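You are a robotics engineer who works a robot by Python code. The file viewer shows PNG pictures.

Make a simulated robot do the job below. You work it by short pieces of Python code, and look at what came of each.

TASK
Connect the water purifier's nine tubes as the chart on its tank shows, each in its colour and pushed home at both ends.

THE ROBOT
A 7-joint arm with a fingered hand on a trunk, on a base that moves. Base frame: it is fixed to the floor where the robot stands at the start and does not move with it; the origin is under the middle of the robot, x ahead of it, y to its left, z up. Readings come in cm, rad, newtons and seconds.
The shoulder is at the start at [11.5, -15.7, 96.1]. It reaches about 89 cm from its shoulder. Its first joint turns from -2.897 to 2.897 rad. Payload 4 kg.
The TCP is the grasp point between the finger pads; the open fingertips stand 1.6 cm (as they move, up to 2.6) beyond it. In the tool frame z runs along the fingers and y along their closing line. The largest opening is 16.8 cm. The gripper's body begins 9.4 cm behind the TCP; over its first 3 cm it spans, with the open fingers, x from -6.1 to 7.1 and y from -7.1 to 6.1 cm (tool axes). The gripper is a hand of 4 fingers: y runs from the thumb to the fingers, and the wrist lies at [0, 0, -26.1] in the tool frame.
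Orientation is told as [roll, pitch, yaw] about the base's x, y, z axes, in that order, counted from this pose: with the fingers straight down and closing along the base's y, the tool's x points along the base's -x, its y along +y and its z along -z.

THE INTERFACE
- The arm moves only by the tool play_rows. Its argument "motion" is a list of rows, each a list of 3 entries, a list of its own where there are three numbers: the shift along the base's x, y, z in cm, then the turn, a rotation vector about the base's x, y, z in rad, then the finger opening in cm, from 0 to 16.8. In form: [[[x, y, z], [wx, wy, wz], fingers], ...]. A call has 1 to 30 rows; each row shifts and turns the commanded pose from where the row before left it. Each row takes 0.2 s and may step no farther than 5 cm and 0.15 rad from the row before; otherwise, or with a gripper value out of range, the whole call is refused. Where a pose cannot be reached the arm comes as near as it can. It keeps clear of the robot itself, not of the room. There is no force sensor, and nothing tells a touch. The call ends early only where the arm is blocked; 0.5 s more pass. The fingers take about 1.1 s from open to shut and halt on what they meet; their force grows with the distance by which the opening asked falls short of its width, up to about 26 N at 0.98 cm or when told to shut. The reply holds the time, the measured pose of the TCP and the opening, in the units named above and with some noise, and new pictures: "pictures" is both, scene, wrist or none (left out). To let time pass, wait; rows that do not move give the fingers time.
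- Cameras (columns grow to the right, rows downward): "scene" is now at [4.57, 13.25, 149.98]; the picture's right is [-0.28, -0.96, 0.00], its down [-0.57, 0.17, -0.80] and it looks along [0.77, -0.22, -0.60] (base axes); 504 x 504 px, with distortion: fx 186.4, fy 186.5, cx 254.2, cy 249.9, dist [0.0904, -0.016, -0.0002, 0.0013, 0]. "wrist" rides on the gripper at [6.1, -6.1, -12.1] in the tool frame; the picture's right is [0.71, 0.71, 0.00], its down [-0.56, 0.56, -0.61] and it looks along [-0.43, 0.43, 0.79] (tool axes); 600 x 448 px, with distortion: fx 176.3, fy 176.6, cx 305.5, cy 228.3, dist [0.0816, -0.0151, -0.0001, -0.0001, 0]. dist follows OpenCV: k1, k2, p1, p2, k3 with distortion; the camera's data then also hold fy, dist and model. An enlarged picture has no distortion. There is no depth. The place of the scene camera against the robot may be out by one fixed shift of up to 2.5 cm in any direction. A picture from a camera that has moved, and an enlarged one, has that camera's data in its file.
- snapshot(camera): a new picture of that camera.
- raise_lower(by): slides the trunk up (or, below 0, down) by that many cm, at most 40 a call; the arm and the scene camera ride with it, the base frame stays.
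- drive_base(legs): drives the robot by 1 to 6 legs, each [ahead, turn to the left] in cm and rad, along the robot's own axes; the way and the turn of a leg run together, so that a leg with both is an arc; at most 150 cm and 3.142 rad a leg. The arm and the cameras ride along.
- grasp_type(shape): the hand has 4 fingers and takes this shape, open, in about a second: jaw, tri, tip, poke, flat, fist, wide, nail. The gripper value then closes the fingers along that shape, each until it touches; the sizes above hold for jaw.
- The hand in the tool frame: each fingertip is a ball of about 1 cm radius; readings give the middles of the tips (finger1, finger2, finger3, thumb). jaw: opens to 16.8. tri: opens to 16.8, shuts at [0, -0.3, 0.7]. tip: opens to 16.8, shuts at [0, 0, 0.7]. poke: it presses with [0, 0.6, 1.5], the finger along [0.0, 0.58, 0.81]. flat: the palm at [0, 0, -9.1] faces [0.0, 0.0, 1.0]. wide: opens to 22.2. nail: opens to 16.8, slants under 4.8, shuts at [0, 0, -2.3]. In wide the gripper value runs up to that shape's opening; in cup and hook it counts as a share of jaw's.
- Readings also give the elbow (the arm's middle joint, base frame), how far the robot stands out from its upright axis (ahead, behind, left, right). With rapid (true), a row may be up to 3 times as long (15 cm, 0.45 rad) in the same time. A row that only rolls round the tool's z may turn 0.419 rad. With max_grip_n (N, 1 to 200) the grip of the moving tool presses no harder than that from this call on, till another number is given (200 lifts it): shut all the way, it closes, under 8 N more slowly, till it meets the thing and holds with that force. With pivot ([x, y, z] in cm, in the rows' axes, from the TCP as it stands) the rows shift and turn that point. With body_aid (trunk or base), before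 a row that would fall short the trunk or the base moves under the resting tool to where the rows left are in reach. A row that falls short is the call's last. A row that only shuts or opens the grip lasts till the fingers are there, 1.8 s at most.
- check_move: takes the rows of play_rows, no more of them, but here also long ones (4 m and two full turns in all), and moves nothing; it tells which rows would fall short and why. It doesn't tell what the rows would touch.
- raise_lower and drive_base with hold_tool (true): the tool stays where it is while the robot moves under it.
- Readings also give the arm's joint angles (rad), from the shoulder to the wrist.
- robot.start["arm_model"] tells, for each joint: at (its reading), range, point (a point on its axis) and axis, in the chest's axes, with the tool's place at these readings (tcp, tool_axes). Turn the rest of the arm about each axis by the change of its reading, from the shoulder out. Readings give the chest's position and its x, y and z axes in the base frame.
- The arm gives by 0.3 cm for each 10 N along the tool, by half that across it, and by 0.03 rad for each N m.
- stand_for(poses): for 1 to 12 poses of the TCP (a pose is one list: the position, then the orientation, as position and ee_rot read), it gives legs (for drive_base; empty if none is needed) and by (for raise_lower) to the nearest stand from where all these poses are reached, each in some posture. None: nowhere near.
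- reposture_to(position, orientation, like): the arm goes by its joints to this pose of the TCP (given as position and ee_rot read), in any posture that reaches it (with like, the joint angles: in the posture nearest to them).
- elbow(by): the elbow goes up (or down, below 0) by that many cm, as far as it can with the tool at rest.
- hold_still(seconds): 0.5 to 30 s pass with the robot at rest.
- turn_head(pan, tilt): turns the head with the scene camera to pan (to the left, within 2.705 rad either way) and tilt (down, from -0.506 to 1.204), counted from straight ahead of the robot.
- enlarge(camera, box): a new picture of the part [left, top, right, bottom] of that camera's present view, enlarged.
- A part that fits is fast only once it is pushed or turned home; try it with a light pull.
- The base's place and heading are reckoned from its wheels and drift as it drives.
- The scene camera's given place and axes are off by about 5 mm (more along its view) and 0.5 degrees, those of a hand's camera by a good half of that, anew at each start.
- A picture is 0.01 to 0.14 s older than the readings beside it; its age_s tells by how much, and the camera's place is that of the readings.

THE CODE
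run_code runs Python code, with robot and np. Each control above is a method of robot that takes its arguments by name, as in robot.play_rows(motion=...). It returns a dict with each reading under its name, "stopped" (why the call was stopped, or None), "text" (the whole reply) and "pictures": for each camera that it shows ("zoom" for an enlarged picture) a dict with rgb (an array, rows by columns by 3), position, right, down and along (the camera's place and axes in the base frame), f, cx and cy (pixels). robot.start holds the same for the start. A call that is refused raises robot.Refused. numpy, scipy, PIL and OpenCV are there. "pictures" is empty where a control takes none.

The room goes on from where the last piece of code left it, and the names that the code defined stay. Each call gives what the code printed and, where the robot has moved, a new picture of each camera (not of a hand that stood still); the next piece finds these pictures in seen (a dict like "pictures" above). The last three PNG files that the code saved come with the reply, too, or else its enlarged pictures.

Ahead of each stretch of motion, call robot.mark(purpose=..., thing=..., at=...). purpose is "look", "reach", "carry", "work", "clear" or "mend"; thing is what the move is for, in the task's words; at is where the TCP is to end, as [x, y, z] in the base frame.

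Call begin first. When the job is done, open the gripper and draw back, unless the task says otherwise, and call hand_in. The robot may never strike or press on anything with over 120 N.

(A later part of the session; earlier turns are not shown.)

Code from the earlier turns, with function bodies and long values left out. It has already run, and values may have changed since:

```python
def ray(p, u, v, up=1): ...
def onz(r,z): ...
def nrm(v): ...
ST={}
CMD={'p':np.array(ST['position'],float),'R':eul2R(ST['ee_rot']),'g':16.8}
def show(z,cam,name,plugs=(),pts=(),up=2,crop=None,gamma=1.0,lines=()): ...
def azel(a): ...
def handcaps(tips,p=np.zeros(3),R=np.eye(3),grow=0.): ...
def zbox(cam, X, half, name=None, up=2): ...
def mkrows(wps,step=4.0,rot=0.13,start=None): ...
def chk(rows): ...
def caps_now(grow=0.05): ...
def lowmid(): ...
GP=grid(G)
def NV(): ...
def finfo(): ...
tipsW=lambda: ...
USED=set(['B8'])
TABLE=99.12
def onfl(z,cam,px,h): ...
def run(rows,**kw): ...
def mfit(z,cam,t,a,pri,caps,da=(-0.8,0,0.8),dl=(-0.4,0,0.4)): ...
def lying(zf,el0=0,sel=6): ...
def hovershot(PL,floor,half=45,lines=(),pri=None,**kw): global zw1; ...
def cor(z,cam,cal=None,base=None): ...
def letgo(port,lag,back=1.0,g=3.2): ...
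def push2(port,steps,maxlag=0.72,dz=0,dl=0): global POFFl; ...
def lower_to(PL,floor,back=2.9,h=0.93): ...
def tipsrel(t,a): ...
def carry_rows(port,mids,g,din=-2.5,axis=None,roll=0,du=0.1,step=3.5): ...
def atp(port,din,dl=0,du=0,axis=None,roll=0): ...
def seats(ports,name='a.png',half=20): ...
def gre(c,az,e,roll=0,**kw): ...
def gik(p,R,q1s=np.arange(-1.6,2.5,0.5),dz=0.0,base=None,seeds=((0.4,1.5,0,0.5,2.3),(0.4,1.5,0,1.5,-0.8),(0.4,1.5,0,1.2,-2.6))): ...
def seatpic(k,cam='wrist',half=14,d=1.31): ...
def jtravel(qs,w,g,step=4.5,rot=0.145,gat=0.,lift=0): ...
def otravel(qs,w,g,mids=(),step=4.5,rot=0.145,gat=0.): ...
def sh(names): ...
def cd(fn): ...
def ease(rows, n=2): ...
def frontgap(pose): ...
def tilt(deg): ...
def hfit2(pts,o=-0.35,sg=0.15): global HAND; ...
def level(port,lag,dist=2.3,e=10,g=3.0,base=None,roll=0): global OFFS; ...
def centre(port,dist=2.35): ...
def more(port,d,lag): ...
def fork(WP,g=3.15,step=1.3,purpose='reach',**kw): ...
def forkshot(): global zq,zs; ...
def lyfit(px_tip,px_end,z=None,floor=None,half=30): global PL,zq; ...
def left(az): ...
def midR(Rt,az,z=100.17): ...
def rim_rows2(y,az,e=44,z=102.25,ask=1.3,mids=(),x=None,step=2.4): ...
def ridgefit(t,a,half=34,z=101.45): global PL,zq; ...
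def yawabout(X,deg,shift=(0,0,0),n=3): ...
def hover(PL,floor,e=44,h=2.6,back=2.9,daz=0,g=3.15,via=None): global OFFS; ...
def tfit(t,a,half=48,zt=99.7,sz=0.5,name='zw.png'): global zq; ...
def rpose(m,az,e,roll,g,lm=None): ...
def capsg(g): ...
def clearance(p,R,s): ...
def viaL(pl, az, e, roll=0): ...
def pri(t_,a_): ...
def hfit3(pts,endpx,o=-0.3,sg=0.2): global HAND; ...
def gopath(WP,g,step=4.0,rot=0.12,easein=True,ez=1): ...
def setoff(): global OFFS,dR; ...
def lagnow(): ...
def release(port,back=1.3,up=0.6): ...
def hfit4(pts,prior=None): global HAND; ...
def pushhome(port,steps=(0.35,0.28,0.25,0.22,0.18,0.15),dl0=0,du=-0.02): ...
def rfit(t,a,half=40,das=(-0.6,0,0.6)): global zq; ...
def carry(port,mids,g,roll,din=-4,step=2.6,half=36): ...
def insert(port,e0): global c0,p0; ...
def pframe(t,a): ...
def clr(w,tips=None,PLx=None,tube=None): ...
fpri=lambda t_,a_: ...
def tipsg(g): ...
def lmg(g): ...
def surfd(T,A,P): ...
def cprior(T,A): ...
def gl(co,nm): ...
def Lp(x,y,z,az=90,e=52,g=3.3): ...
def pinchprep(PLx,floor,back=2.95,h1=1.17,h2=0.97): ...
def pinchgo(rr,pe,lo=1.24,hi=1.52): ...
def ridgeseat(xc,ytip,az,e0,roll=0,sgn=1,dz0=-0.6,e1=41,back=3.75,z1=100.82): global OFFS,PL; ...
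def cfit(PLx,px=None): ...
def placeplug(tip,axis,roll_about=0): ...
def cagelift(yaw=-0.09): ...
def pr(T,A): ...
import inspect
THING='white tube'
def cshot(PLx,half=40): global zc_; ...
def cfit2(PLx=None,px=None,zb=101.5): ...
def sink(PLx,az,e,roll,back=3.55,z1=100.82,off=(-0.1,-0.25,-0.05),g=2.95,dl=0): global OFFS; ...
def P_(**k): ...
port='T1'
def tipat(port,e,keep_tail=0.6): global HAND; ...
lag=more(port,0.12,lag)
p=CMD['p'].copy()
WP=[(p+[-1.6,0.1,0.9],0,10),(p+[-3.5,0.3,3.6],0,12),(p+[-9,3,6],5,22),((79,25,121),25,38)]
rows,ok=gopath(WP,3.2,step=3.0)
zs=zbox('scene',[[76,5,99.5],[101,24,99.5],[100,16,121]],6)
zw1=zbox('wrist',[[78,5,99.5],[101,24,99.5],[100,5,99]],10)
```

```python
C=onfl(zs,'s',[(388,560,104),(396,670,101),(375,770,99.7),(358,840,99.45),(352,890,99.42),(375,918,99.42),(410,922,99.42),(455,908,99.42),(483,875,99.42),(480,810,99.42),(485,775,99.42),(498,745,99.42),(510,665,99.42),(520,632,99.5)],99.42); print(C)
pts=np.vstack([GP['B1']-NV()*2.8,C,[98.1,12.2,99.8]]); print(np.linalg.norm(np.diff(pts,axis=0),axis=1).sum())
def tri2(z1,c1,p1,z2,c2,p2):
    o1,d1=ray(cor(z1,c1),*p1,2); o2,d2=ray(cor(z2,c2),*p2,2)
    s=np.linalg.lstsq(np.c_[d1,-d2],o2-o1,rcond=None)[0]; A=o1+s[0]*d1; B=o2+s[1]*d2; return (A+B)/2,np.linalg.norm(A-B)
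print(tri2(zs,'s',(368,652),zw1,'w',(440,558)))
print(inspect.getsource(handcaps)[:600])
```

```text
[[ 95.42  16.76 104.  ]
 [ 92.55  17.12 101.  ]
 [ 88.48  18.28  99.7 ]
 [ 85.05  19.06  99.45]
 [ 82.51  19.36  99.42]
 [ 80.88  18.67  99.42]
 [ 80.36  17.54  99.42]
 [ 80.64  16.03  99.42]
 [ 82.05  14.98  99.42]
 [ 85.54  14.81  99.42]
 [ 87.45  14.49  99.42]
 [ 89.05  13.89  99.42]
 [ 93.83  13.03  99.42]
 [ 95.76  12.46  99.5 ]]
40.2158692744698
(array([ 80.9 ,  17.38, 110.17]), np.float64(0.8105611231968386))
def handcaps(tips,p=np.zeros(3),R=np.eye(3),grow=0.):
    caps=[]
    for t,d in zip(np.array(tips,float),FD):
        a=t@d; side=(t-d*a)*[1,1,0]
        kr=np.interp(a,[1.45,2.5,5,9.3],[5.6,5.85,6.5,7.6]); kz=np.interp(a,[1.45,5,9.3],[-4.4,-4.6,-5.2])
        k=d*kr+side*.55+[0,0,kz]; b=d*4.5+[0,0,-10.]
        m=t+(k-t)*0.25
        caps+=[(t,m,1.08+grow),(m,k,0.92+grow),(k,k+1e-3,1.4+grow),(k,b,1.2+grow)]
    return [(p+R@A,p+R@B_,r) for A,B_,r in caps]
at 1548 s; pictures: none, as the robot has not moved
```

```python
OFFS=np.array([0,-0.1,0.]); dR=np.eye(3); gH=2.0
wa=Lp(72,19,112,az=5,e=58,g=gH); wb=Lp(74.0,17.3,103.5,az=0,e=70,g=gH); wc=Lp(78.5,17.1,102.0,az=0,e=72,g=gH); wd=Lp(82.9,16.8,101.3,az=0,e=72,g=gH)
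rows,ok=gopath([(w[0],w[1]) for w in (wa,wb,wc,wd)],gH,step=2.6,rot=0.13); print(ok,len(rows),wd[0])
if ok:
    robot.mark(purpose='reach',thing=THING,at=wd[0].tolist()); run(rows,max_grip_n=8); finfo(); print(tipsW())
zs=zbox('scene',[[74,5,99.5],[101,24,99.5],[100,16,121]],6); show(zs,'s','zs.png',gamma=0.7)
zw1=zbox('wrist',[lowmid()],75); show(zw1,'w','zw.png',gamma=0.7)
```

```text
16 rows: every row is in reach
True 16 [ 84.03  15.49 102.38]
t 1551.2 stop None cmd [ 84.03  15.49 102.38] read-cmd [-0.18 -0.1   0.01] g 2.15 q [-0.16 -0.16  0.39  1.53  0.17  0.92  2.53]
   err [-0.12 -0.06 -0.07] [-0.   -0.    0.01]
g 2.15 tips(u,w,z): cam side [ 1.32 -1.38  0.66] [1.33 1.33 0.67] far side [-1.32 -1.37  0.57] [-1.36  1.43  0.68] z world [102.11 101.37 101.24 102.09]
[[ 85.39  14.06 102.11]
 [ 82.85  14.05 101.37]
 [ 82.83  16.85 101.24]
 [ 85.38  16.77 102.09]]
at 1551 s; pictures: scene, wrist, zs.png, zw.png
```

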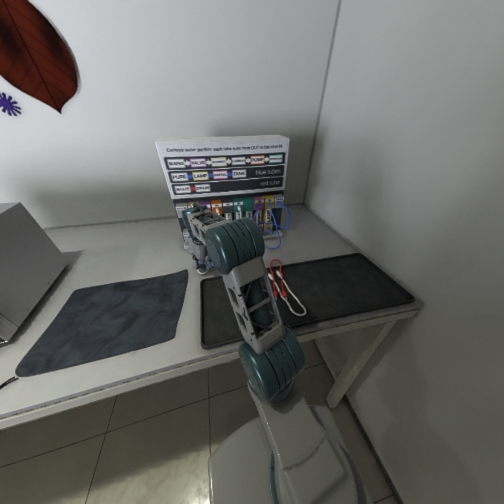

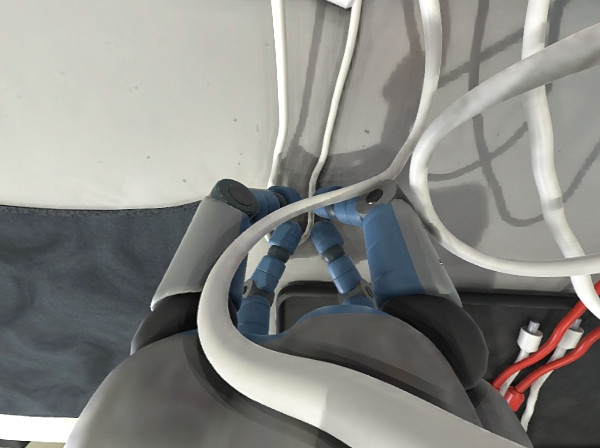

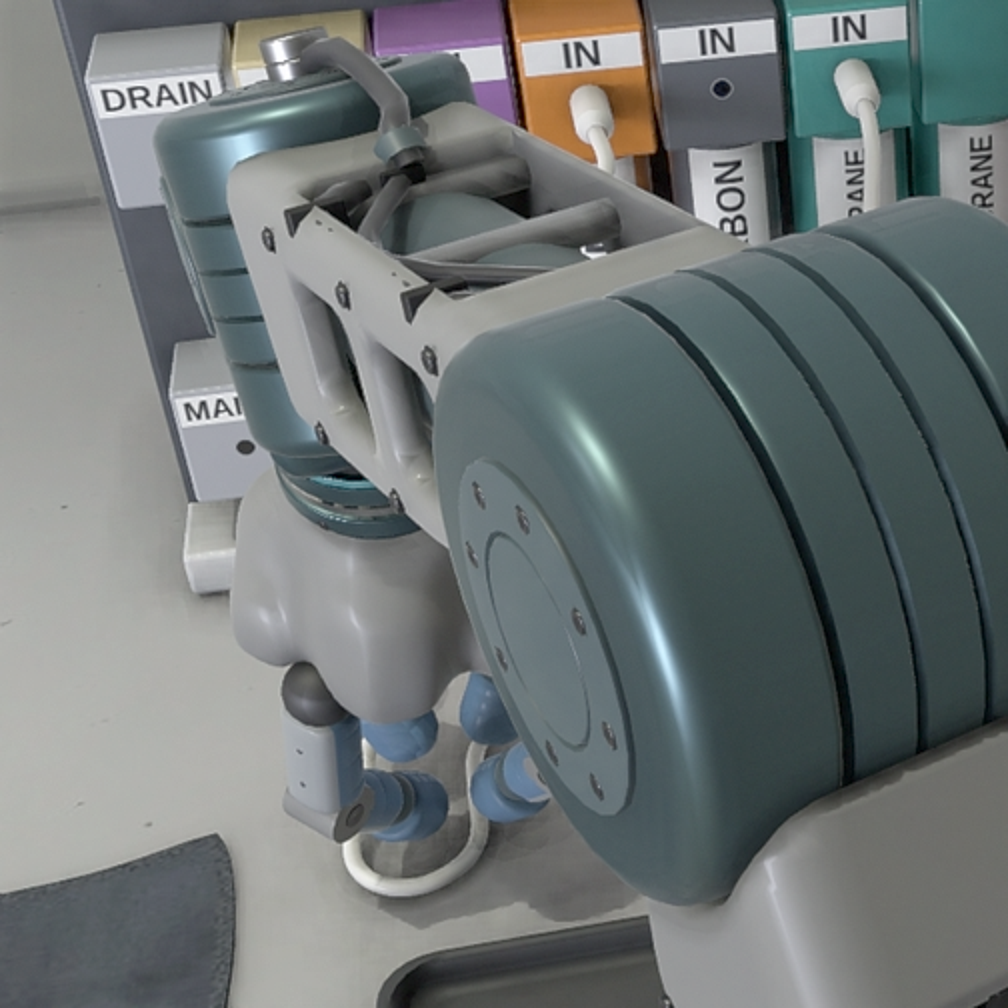

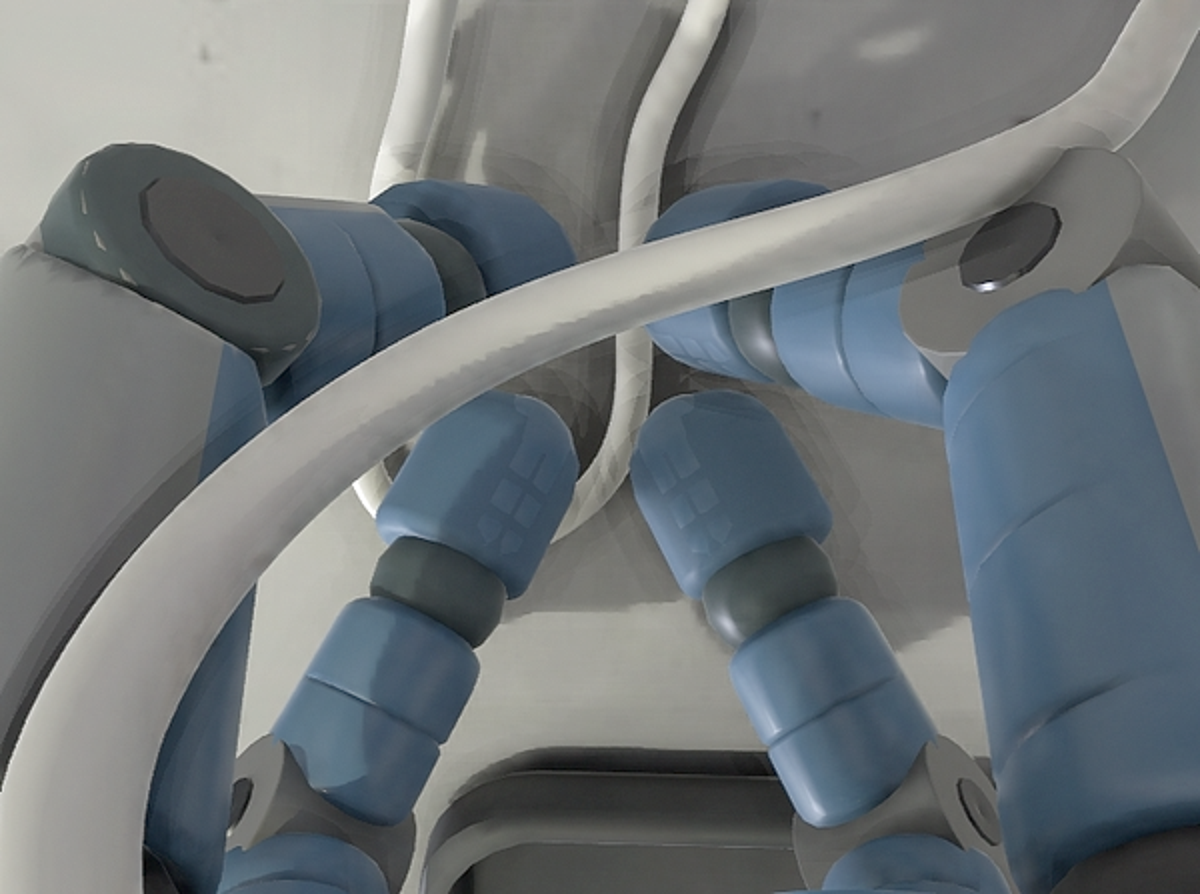

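```python
OFFS=np.array([-0.05,-0.1,-0.0])
W=[Lp(83.1,17.0,100.4,0,74,gH),Lp(82.8,17.2,100.12,0,75,gH),Lp(81.6,18.8,100.12,0,75,gH),Lp(79.4,21.0,100.12,0,75,gH),Lp(77.8,21.9,100.12,0,75,gH)]
rows=mkrows([(w[0],w[1],gH) for w in W],step=0.9,rot=0.1)
if 'every row' in chk(rows)['text']:
    robot.mark(purpose='work',thing=THING,at=W[-1][0].tolist()); run(rows,max_grip_n=8); finfo(); print(tipsW())
zs=zbox('scene',[[70,5,99.5],[101,27,99.5],[100,16,121]],6); show(zs,'s','zs.png',gamma=0.7)
```

```text
13 rows: every row is in reach
t 1554.3 stop None cmd [ 79.04  20.59 101.14] read-cmd [ 0.19 -0.29  0.36] g 1.79 q [-0.24 -0.21  0.33  1.64  0.2   0.92  2.64]
   err [ 0.23 -0.16  0.26] [-0.   -0.01 -0.  ]
g 1.79 tips(u,w,z): cam side [ 1.41 -1.42  0.61] [1.36 1.34 0.63] far side [-1.32 -1.37  0.57] [-1.12  1.14  0.54] z world [101.18 100.5  100.58 101.15]
[[ 80.81  18.99 101.18]
 [ 78.18  19.04 100.5 ]
 [ 78.35  21.55 100.58]
 [ 80.77  21.75 101.15]]
at 1555 s; pictures: scene, wrist, zs.png
```

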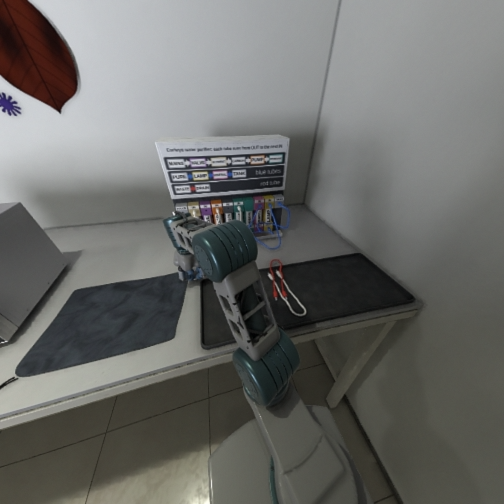

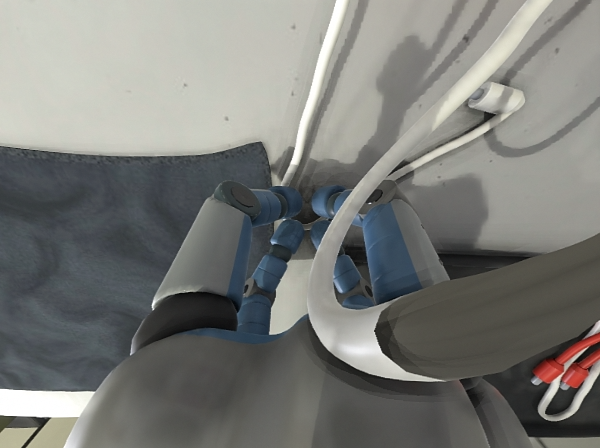

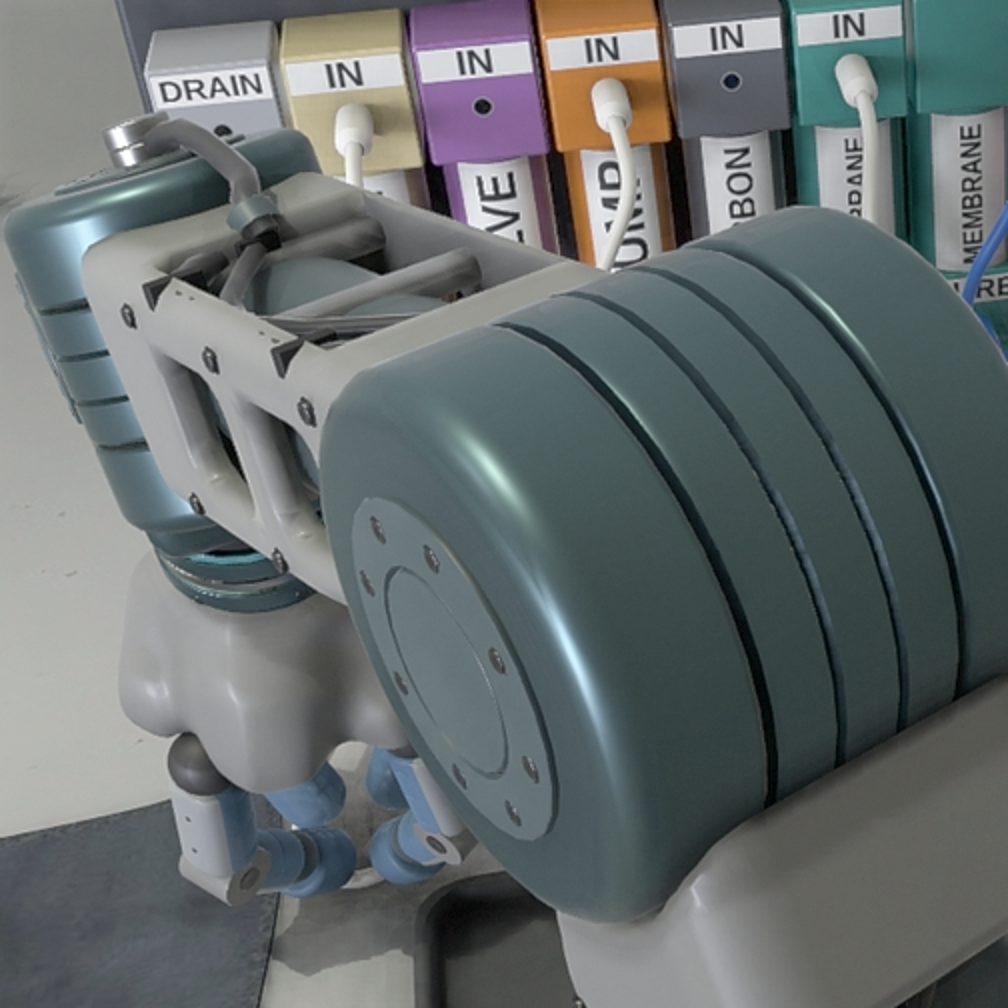

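```python
zw1=zbox('wrist',[lowmid()],70); show(zw1,'w','zw.png',gamma=0.6)
zw2=zbox('wrist',[[97,20,100],[80,2,100],[78,22,100]],10); show(zw2,'w','zw2.png',gamma=0.7)
im=seen['wrist']; 
def onfull(pic,cam,px,h): return np.array([onz(ray(cor(pic,cam),*p_[:2],1),p_[2] if len(p_)>2 else h) for p_ in px])
```

```text
at 1555 s; pictures: zw.png, zw2.png
```

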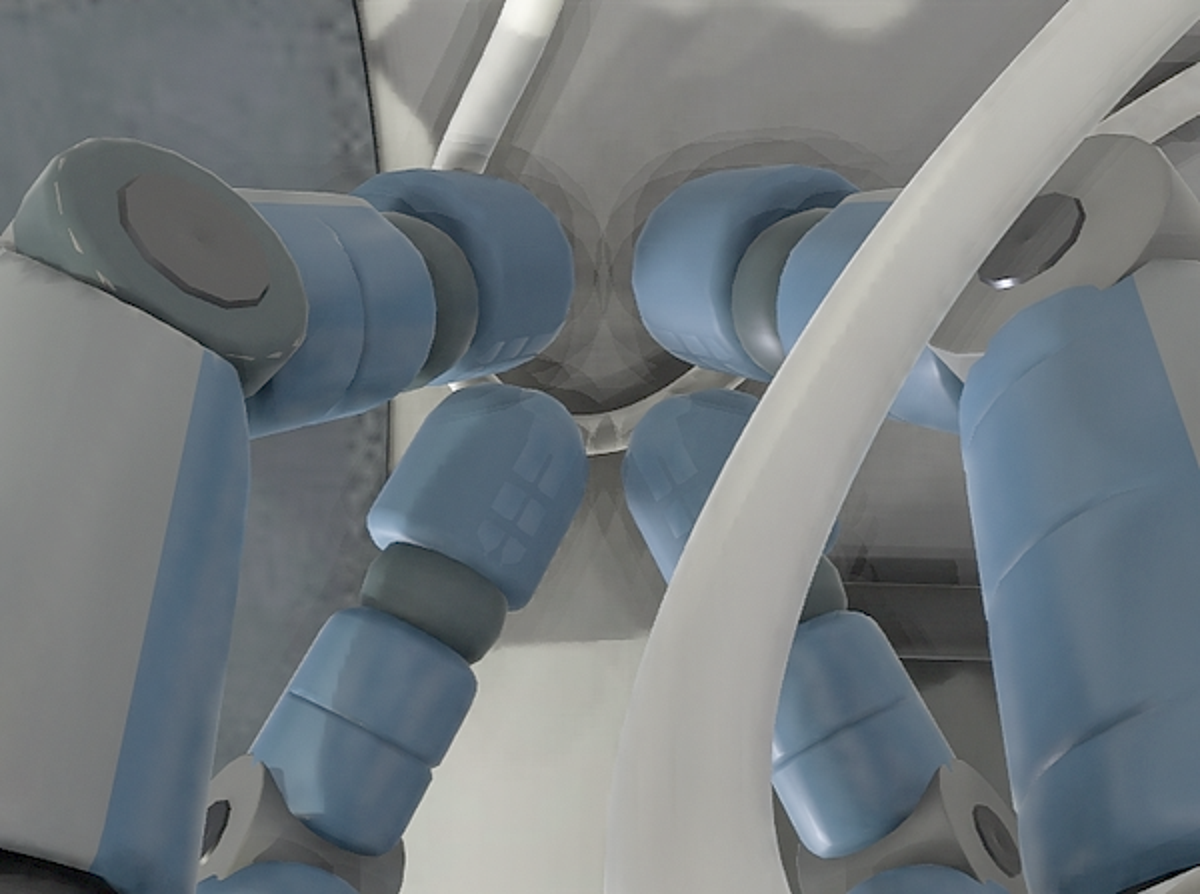

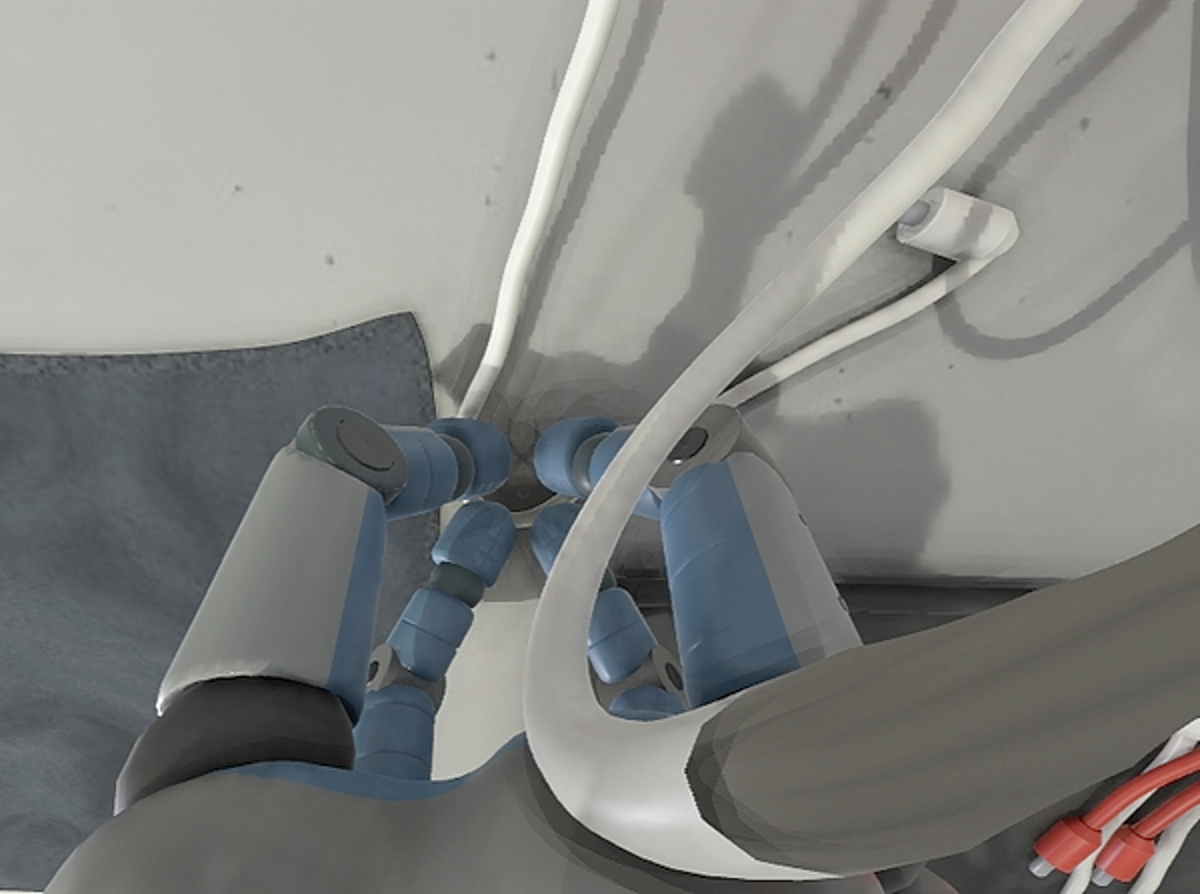

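```python
z=robot.enlarge(camera='wrist',box=[430,50,560,147])['pictures']['zoom']; zw1=z; show(z,'w','zw.png',gamma=0.7)
print(onfl(zw2,'w',[(730,405),(860,330),(975,265),(1005,235,100),(940,270,99.12),(600,10,102),(500,330),(470,410)],99.42))
```

```text
[[ 82.44  13.08  99.42]
 [ 84.86   9.24  99.42]
 [ 86.73   6.19  99.42]
 [ 87.42   6.14 100.  ]
 [ 86.63   6.99  99.12]
 [ 91.22  18.71 102.  ]
 [ 84.83  21.1   99.42]
 [ 82.25  22.19  99.42]]
at 1555 s; pictures: zw.png
```

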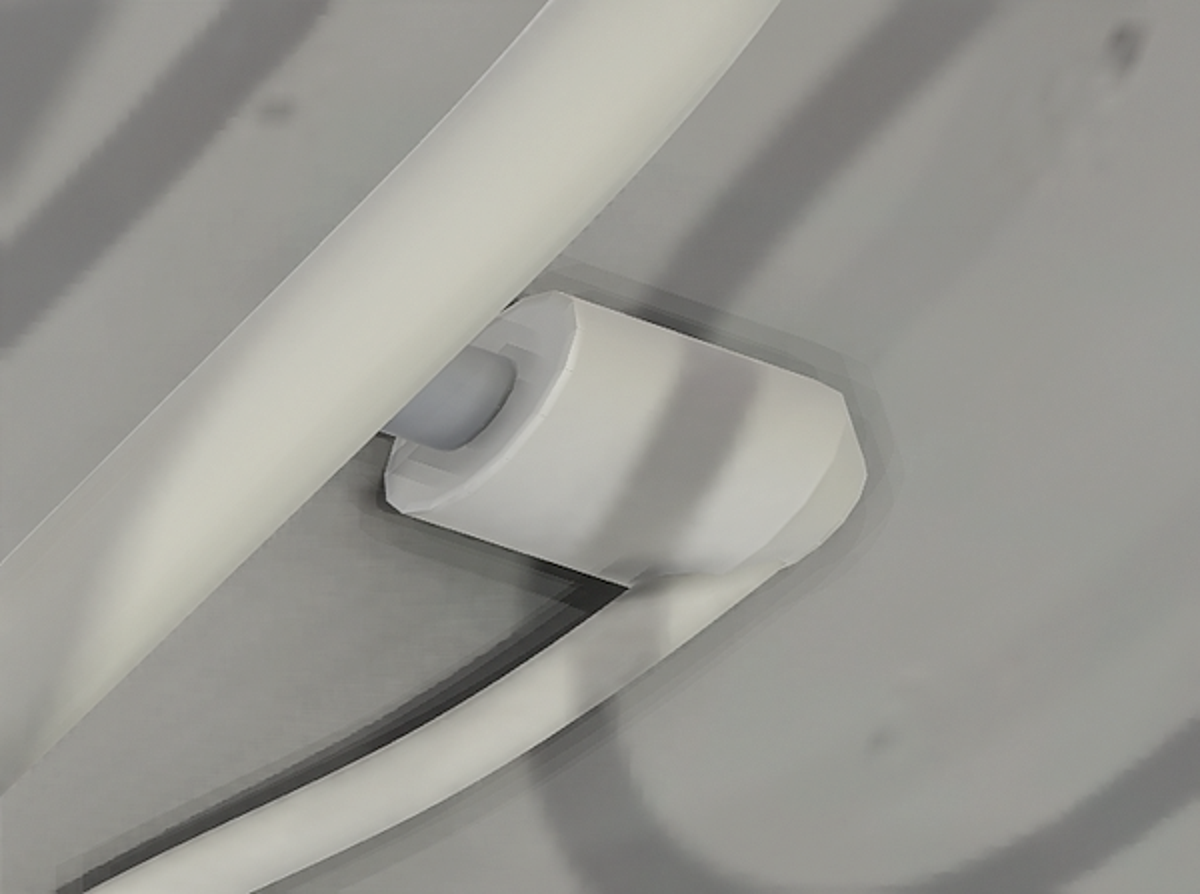

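```python
OFFS=np.array([-0.05,-0.1,0.0]); g_=0.4
W=[rpose((78.6,20,101.8),0,73,0,1.2,lmg(1.2)),rpose((81,16,102.0),-6,70,0,g_,lmg(g_)),rpose((82.5,13.0,101.2),-10,68,0,g_,lmg(g_))]
rows,ok=gopath([(w[0],w[1]) for w in W],g_,step=1.8); print(ok,len(rows))
for k,r_ in enumerate(rows): r_[2]=2.0 if k<2 else g_
if ok:
    robot.mark(purpose='reach',thing=THING,at=W[-1][0].tolist()); run(rows,max_grip_n=8); finfo(); print(tipsW())
zw1=zbox('wrist',[lowmid()],110); show(zw1,'w','zw.png',pts=[lowmid()*[1,1,0]+[0,0,99.42]],gamma=0.7)
zs=zbox('scene',[[70,5,99.5],[101,27,99.5],[100,16,121]],6); show(zs,'s','zs.png',gamma=0.7)
for az,roll in ((-45,0),(-45,8),(-55,8),(-60,12)):
    w=rpose((73.3,17.6,100.9),az,44,roll,2.95,lmg(2.95)); print(az,roll,robot.check_move(motion=mkrows([(w[0],w[1],2.95)],step=4,rot=0.14))['text'][:50])
```

```text
9 rows: every row is in reach
True 9
t 1556.8 stop None cmd [ 83.07  13.01 102.15] read-cmd [ 0.01 -0.26  0.03] g 0.74 q [-0.14 -0.22  0.31  1.68  0.28  0.8   2.65]
   err [-0.04 -0.2   0.06] [-0.   -0.    0.01]
g 0.74 tips(u,w,z): cam side [ 0.7  -0.64  0.53] [0.76 0.75 0.62] far side [-0.79 -0.72  0.54] [-0.71  0.66  0.49] z world [101.98 101.41 101.48 101.91]
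[[ 83.76  12.03 101.98]
 [ 82.38  12.18 101.41]
 [ 82.67  13.54 101.48]
 [ 84.08  13.39 101.91]]
-45 0 every row is in reach
fingertips at the last pose,
-45 8 every row is in reach
fingertips at the last pose,
-55 8 every row is in reach
fingertips at the last pose,
-60 12 every row is in reach
fingertips at the last pose,
at 1557 s; pictures: scene, wrist, zw.png, zs.png
```

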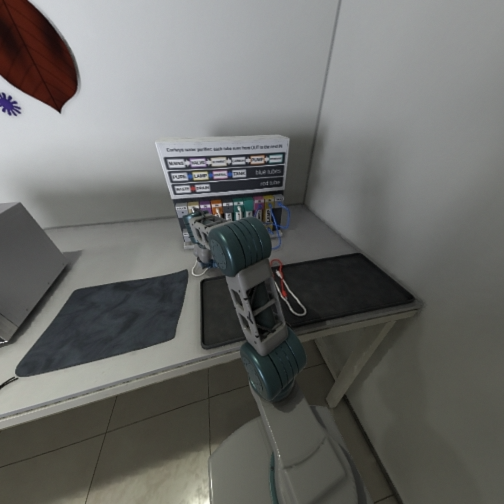

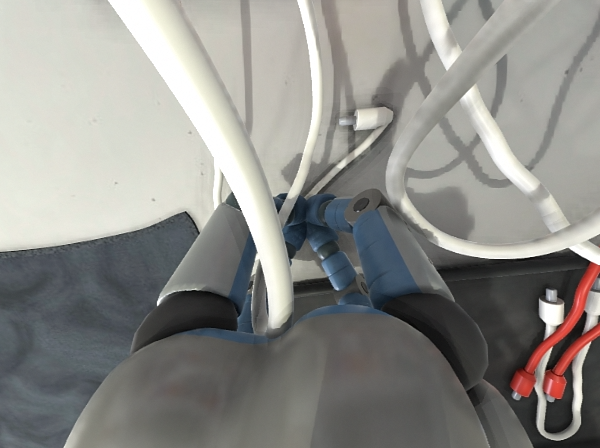

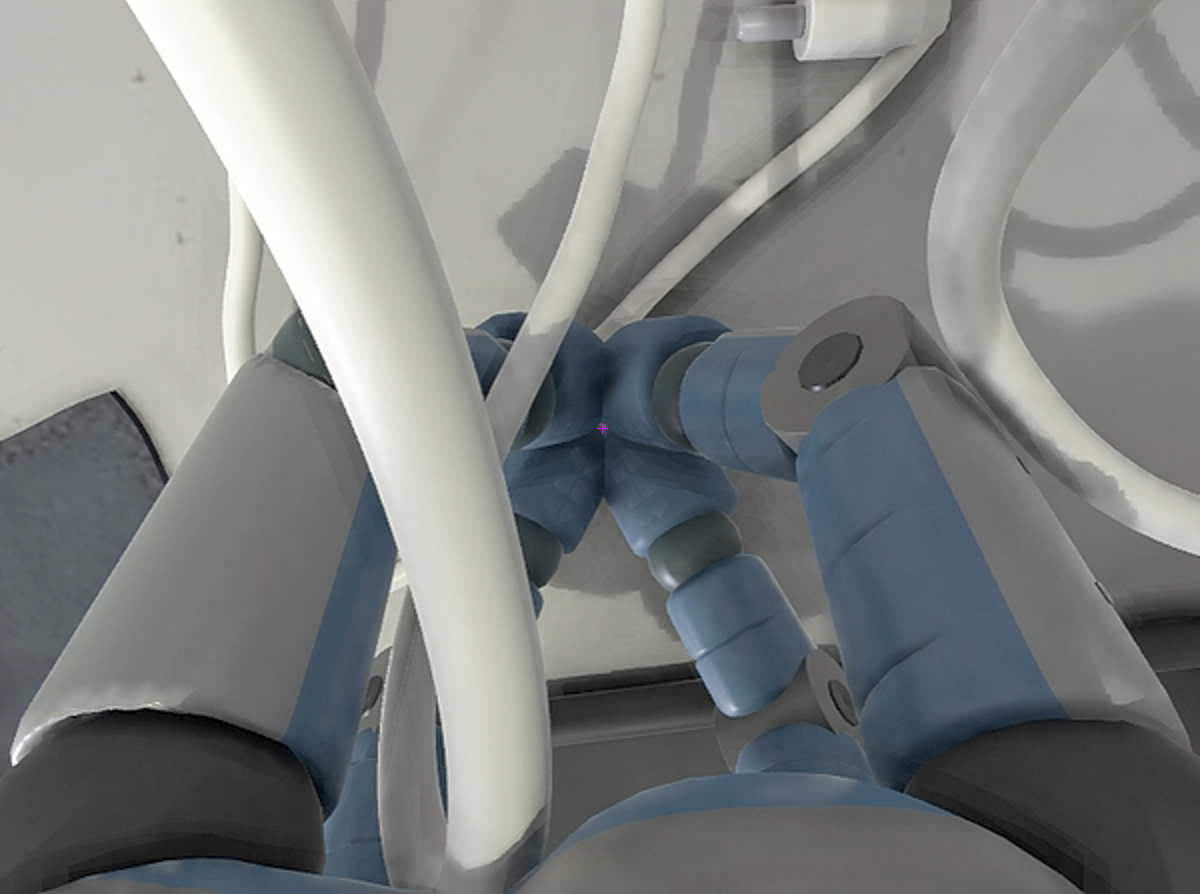

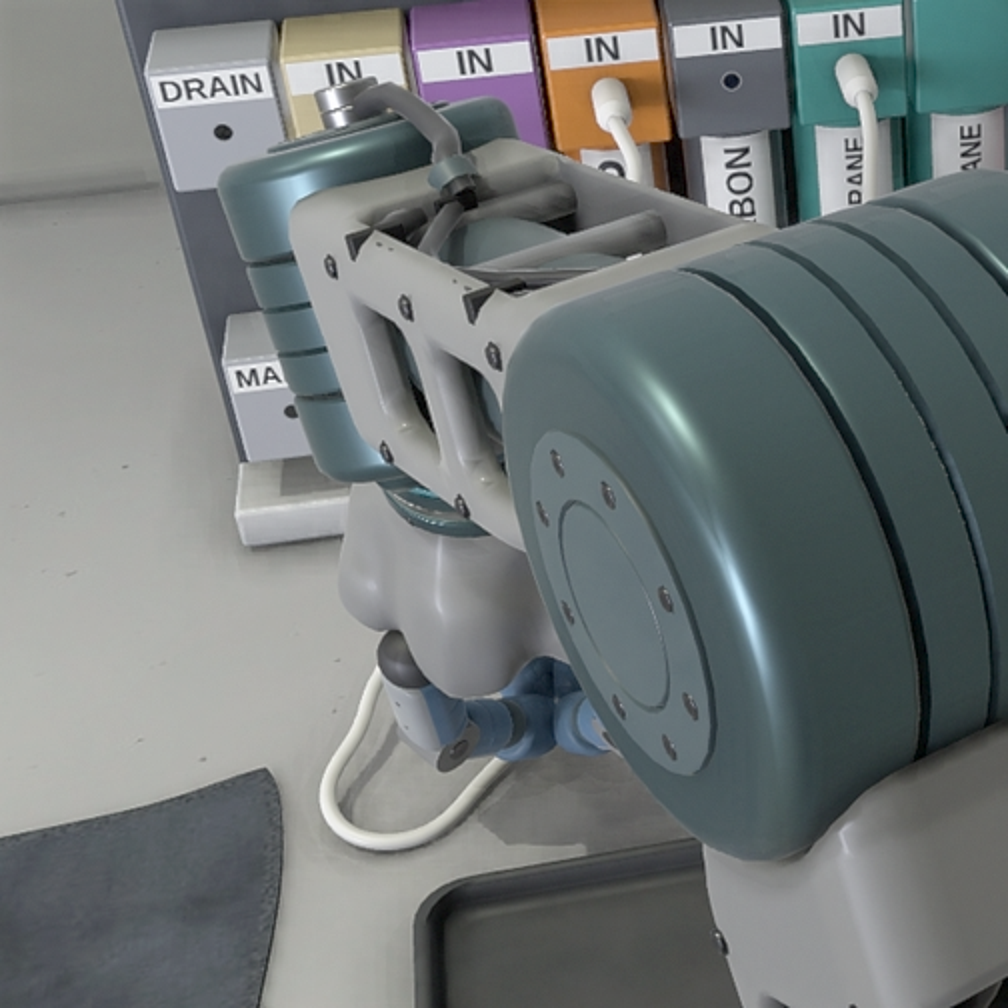

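```python
A=onfl(zw1,'w',[(612,328),(700,245),(780,175),(890,70),(385,600)],99.42); B=onfl(zs,'s',[(500,765),(440,828),(390,843),(332,815)],99.42); print(A,B)
d=nrm((A[1]-A[0])*[1,1,0]); print(np.degrees(azel(d)))
m=A[0]-d*1.2; print(m,lowmid())
```

```text
[[84.82 12.26 99.42]
 [86.3  10.03 99.42]
 [87.46  8.12 99.42]
 [89.14  5.63 99.42]
 [79.02 19.06 99.42]] [[82.79 15.17 99.42]
 [79.83 17.63 99.42]
 [79.52 19.47 99.42]
 [81.68 21.54 99.42]]
[-56.44   0.  ]
[84.16 13.26 99.42] [ 82.53  12.86 101.45]
at 1557 s; pictures: none, as the robot has not moved
```

```python
OFFS=np.array([-0.03,-0.15,0.05])
W=[rpose((83.65,13.95,101.0),-12,68,0,g_,lmg(g_)),rpose((83.65,13.95,100.45),-12,68,0,g_,lmg(g_)),rpose((83.55,14.05,100.12),-12,68,0,g_,lmg(g_))]
run(mkrows([(w[0],w[1],g_) for w in W],step=1.0),max_grip_n=8); finfo(); print(lowmid())
W=[rpose(p_,az,68,0,g_,lmg(g_)) for p_,az in (((81.2,17.2,100.12),-14),((78.3,20.3,100.12),-16),((76.2,21.5,100.12),-16),((74.3,21.7,100.12),-16))]
rows=mkrows([(w[0],w[1],g_) for w in W],step=0.9)
if 'every row' in chk(rows)['text']:
    robot.mark(purpose='work',thing=THING,at=W[-1][0].tolist()); run(rows,max_grip_n=8); finfo(); print(lowmid())
zw1=zbox('wrist',[lowmid(),[86,8,99.5]],60); show(zw1,'w','zw.png',gamma=0.7)
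```

```text
t 1558.1 stop None cmd [ 84.1   14.09 101.02] read-cmd [ 0.03 -0.2   0.21] g 0.75 q [-0.16 -0.21  0.37  1.62  0.31  0.8   2.68]
   err [ 0.03 -0.2   0.13] [-0.   -0.    0.01]
g 0.75 tips(u,w,z): cam side [ 0.7  -0.64  0.53] [0.76 0.75 0.62] far side [-0.79 -0.72  0.54] [-0.71  0.66  0.49] z world [100.92 100.35 100.42 100.86]
[ 83.63  13.96 100.39]
16 rows: every row is in reach
t 1561.8 stop None cmd [ 74.84  21.71 101.02] read-cmd [ 0.11 -0.23  0.36] g 0.75 q [-0.34 -0.29  0.2   1.87  0.43  0.78  2.92]
   err [ 0.21 -0.18  0.34] [ 0.   -0.01  0.  ]
g 0.75 tips(u,w,z): cam side [ 0.7  -0.64  0.53] [0.76 0.75 0.62] far side [-0.79 -0.72  0.54] [-0.71  0.66  0.49] z world [101.13 100.55 100.63 101.07]
[ 74.55  21.63 100.59]
at 1562 s; pictures: scene, wrist, zw.png
```

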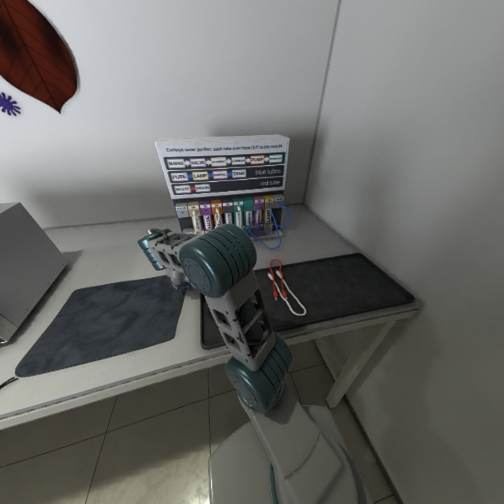

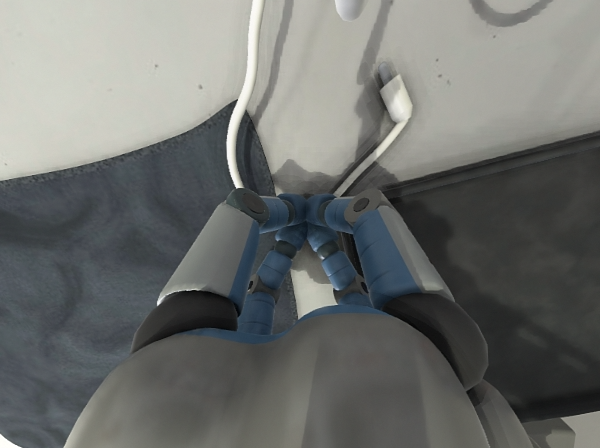

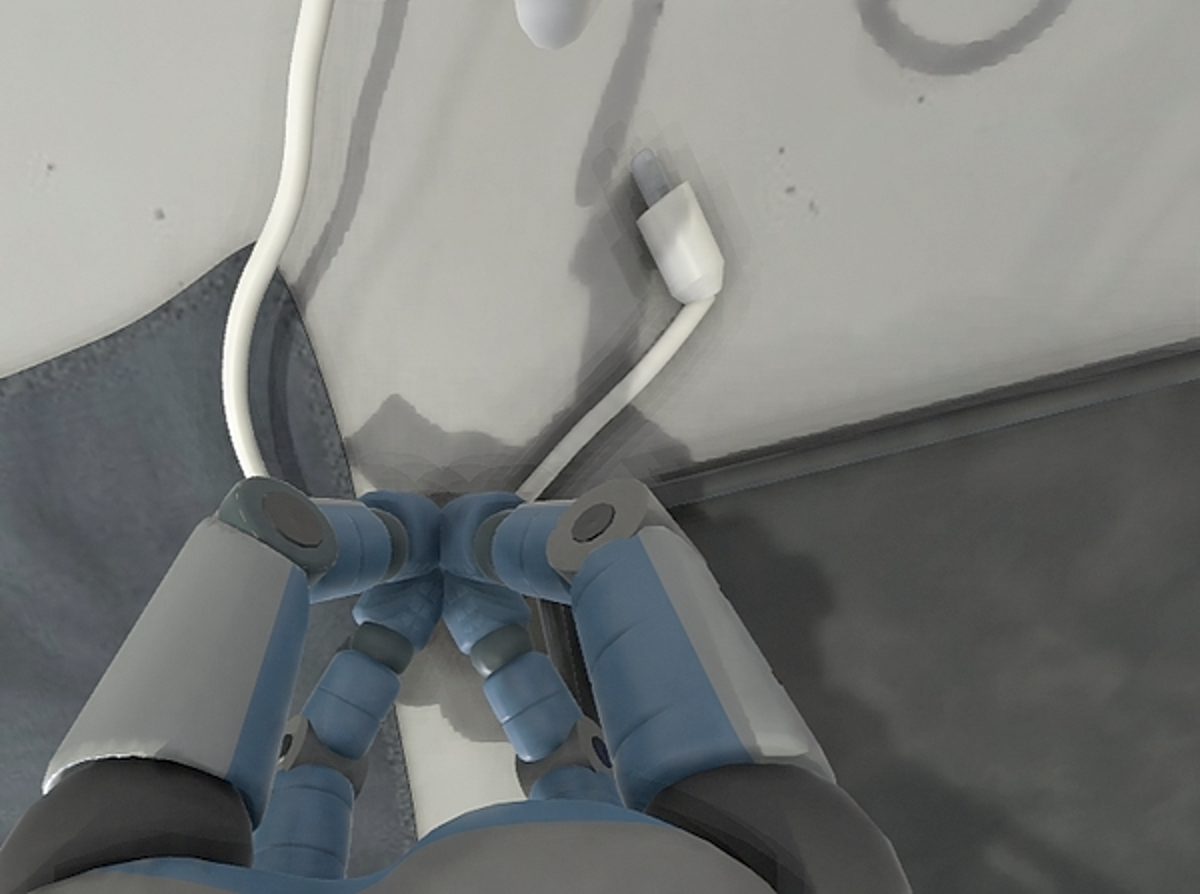

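```python
X=onfl(zw1,'w',[(642,155),(700,297)],99.82); print(X,np.linalg.norm(X[0]-X[1]))
PL=mfit(zw1,'w',X[0],nrm(X[0]-X[1]),lying(TABLE),caps_now(0.05)); t,a=PL; az=np.degrees(azel(a)[0])
OFFS=np.array([-0.05,-0.15,0.0]); m=t-nrm(a*[1,1,0])*3.1; m[2]=102.2
W=[rpose(lowmid()+[0.3,-0.3,1.8],-14,66,0,1.5,lmg(1.5)),rpose((77.5,17,103.2),az-8,57,0,2.95,lmg(2.95)),rpose(m,az-4,51,0,2.95,lmg(2.95))]
rows,ok=gopath([(w[0],w[1]) for w in W],2.95,step=2.0); print(ok,len(rows))
for r_ in rows[:3]: r_[2]=g_
if ok:
    robot.mark(purpose='reach',thing=THING,at=W[-1][0].tolist()); run(rows,max_grip_n=8); PL=hovershot(PL,TABLE,half=45)
```

```text
[[84.28 13.33 99.82]
 [80.47 12.3  99.82]] 3.9471279824536967
fit tip [84.31 13.47 99.89] az,el [19.  1.] n [76] med 0.28 sd [0.02 0.04 0.08] [0.71 1.18] {}
score 63.6
12 rows: every row is in reach
True 12
t 1564.8 stop None cmd [ 82.33  12.86 103.83] read-cmd [-0.13 -0.05  0.11] g 2.97 q [ 0.02 -0.3   0.05  2.09  0.02  0.31  2.37]
   err [-0.06 -0.09  0.06] [-0.   -0.01  0.  ]
fit tip [83.66 13.08 99.87] az,el [8.3 0.8] n [39] med 0.49 sd [0.01 0.01 0.11] [0.37 1.56] {}
score 19.8
back,left,up [ 2.3  -0.2   2.43]
at 1565 s; pictures: scene, wrist, zw.png
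```

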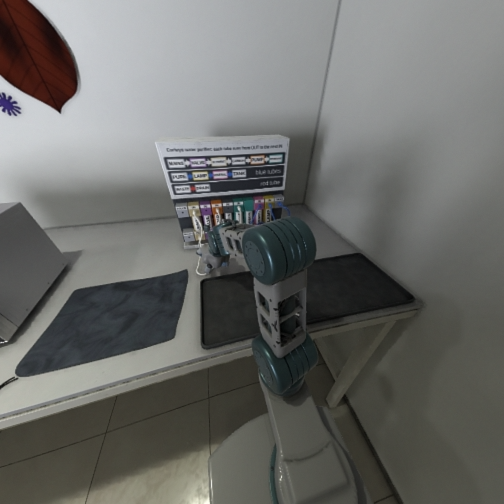

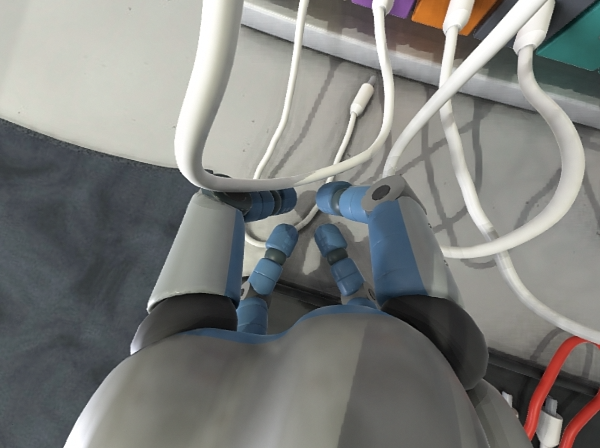

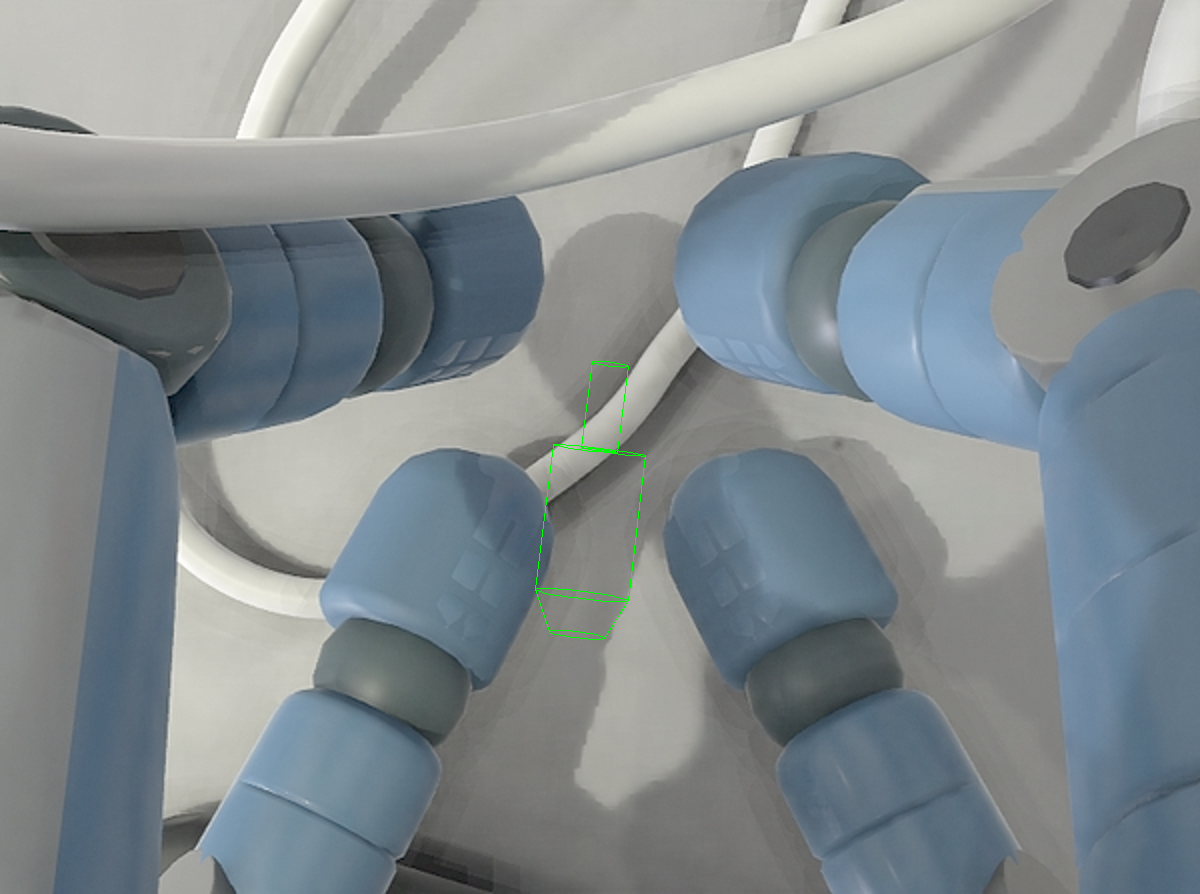

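```python
z=robot.enlarge(camera='wrist',box=[270,0,470,149])['pictures']['zoom']; zw1=z
X=onfull(seen['wrist'],'w',[(374,75),(355,113)],99.82); print(X)
PL=mfit(zw1,'w',X[0],nrm(X[0]-X[1]),lying(TABLE),caps_now(0.05)); show(z,'w','zw.png',[PL],gamma=0.7,pts=[GP[k] for k in ('B1','B2','B3')])
def plugclr(w,tips=None,ports=('B1','B2','B3','B4','T1','T3')):
    tips=ST['fingertips'] if tips is None else tips
    C=handcaps(tips,w[0]+OFFS,w[1],0.0); o={}
    for k in ports:
        Q=GP[k]-NV()*np.linspace(0,2.8,8)[:,None]; best=9
        for A,B,r_ in C:
            P=np.linspace(A,B,8); best=min(best,(np.linalg.norm(P[:,None]-Q[None],axis=2)).min()-r_-0.7)
        o[k]=round(float(best),2)
    return o
t,a=PL; az=np.degrees(azel(a)[0]); m=t-nrm(a*[1,1,0])*3.1; m[2]=100
for e in (42,46,50):
    w=rpose(m,az,e,0,2.95,lmg(2.95)); print(e,m,plugclr(w),robot.check_move(motion=mkrows([(w[0],w[1],2.95)],step=4,rot=0.14))['text'][:25])
```

```text
[[99.06 10.03 99.82]
 [94.93 10.86 99.82]]
fit tip [98.75 10.02 99.83] az,el [-13.5  -0.8] n [72] med 0.28 sd [0.05 0.01 0.05] [0.24 0.58] {}
score 63.2
42 [ 95.74  10.74 100.  ] {'B1': 0.55, 'B2': 0.24, 'B3': -0.36, 'B4': 3.45, 'T1': 8.17, 'T3': 8.75} every row is in reach
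fin
46 [ 95.74  10.74 100.  ] {'B1': 0.59, 'B2': 0.21, 'B3': -0.76, 'B4': 3.18, 'T1': 7.57, 'T3': 8.12} every row is in reach
fin
50 [ 95.74  10.74 100.  ] {'B1': 0.64, 'B2': 0.19, 'B3': -1.09, 'B4': 2.93, 'T1': 7.06, 'T3': 7.47} every row is in reach
fin
at 1565 s; pictures: scene, wrist, zw.png
```

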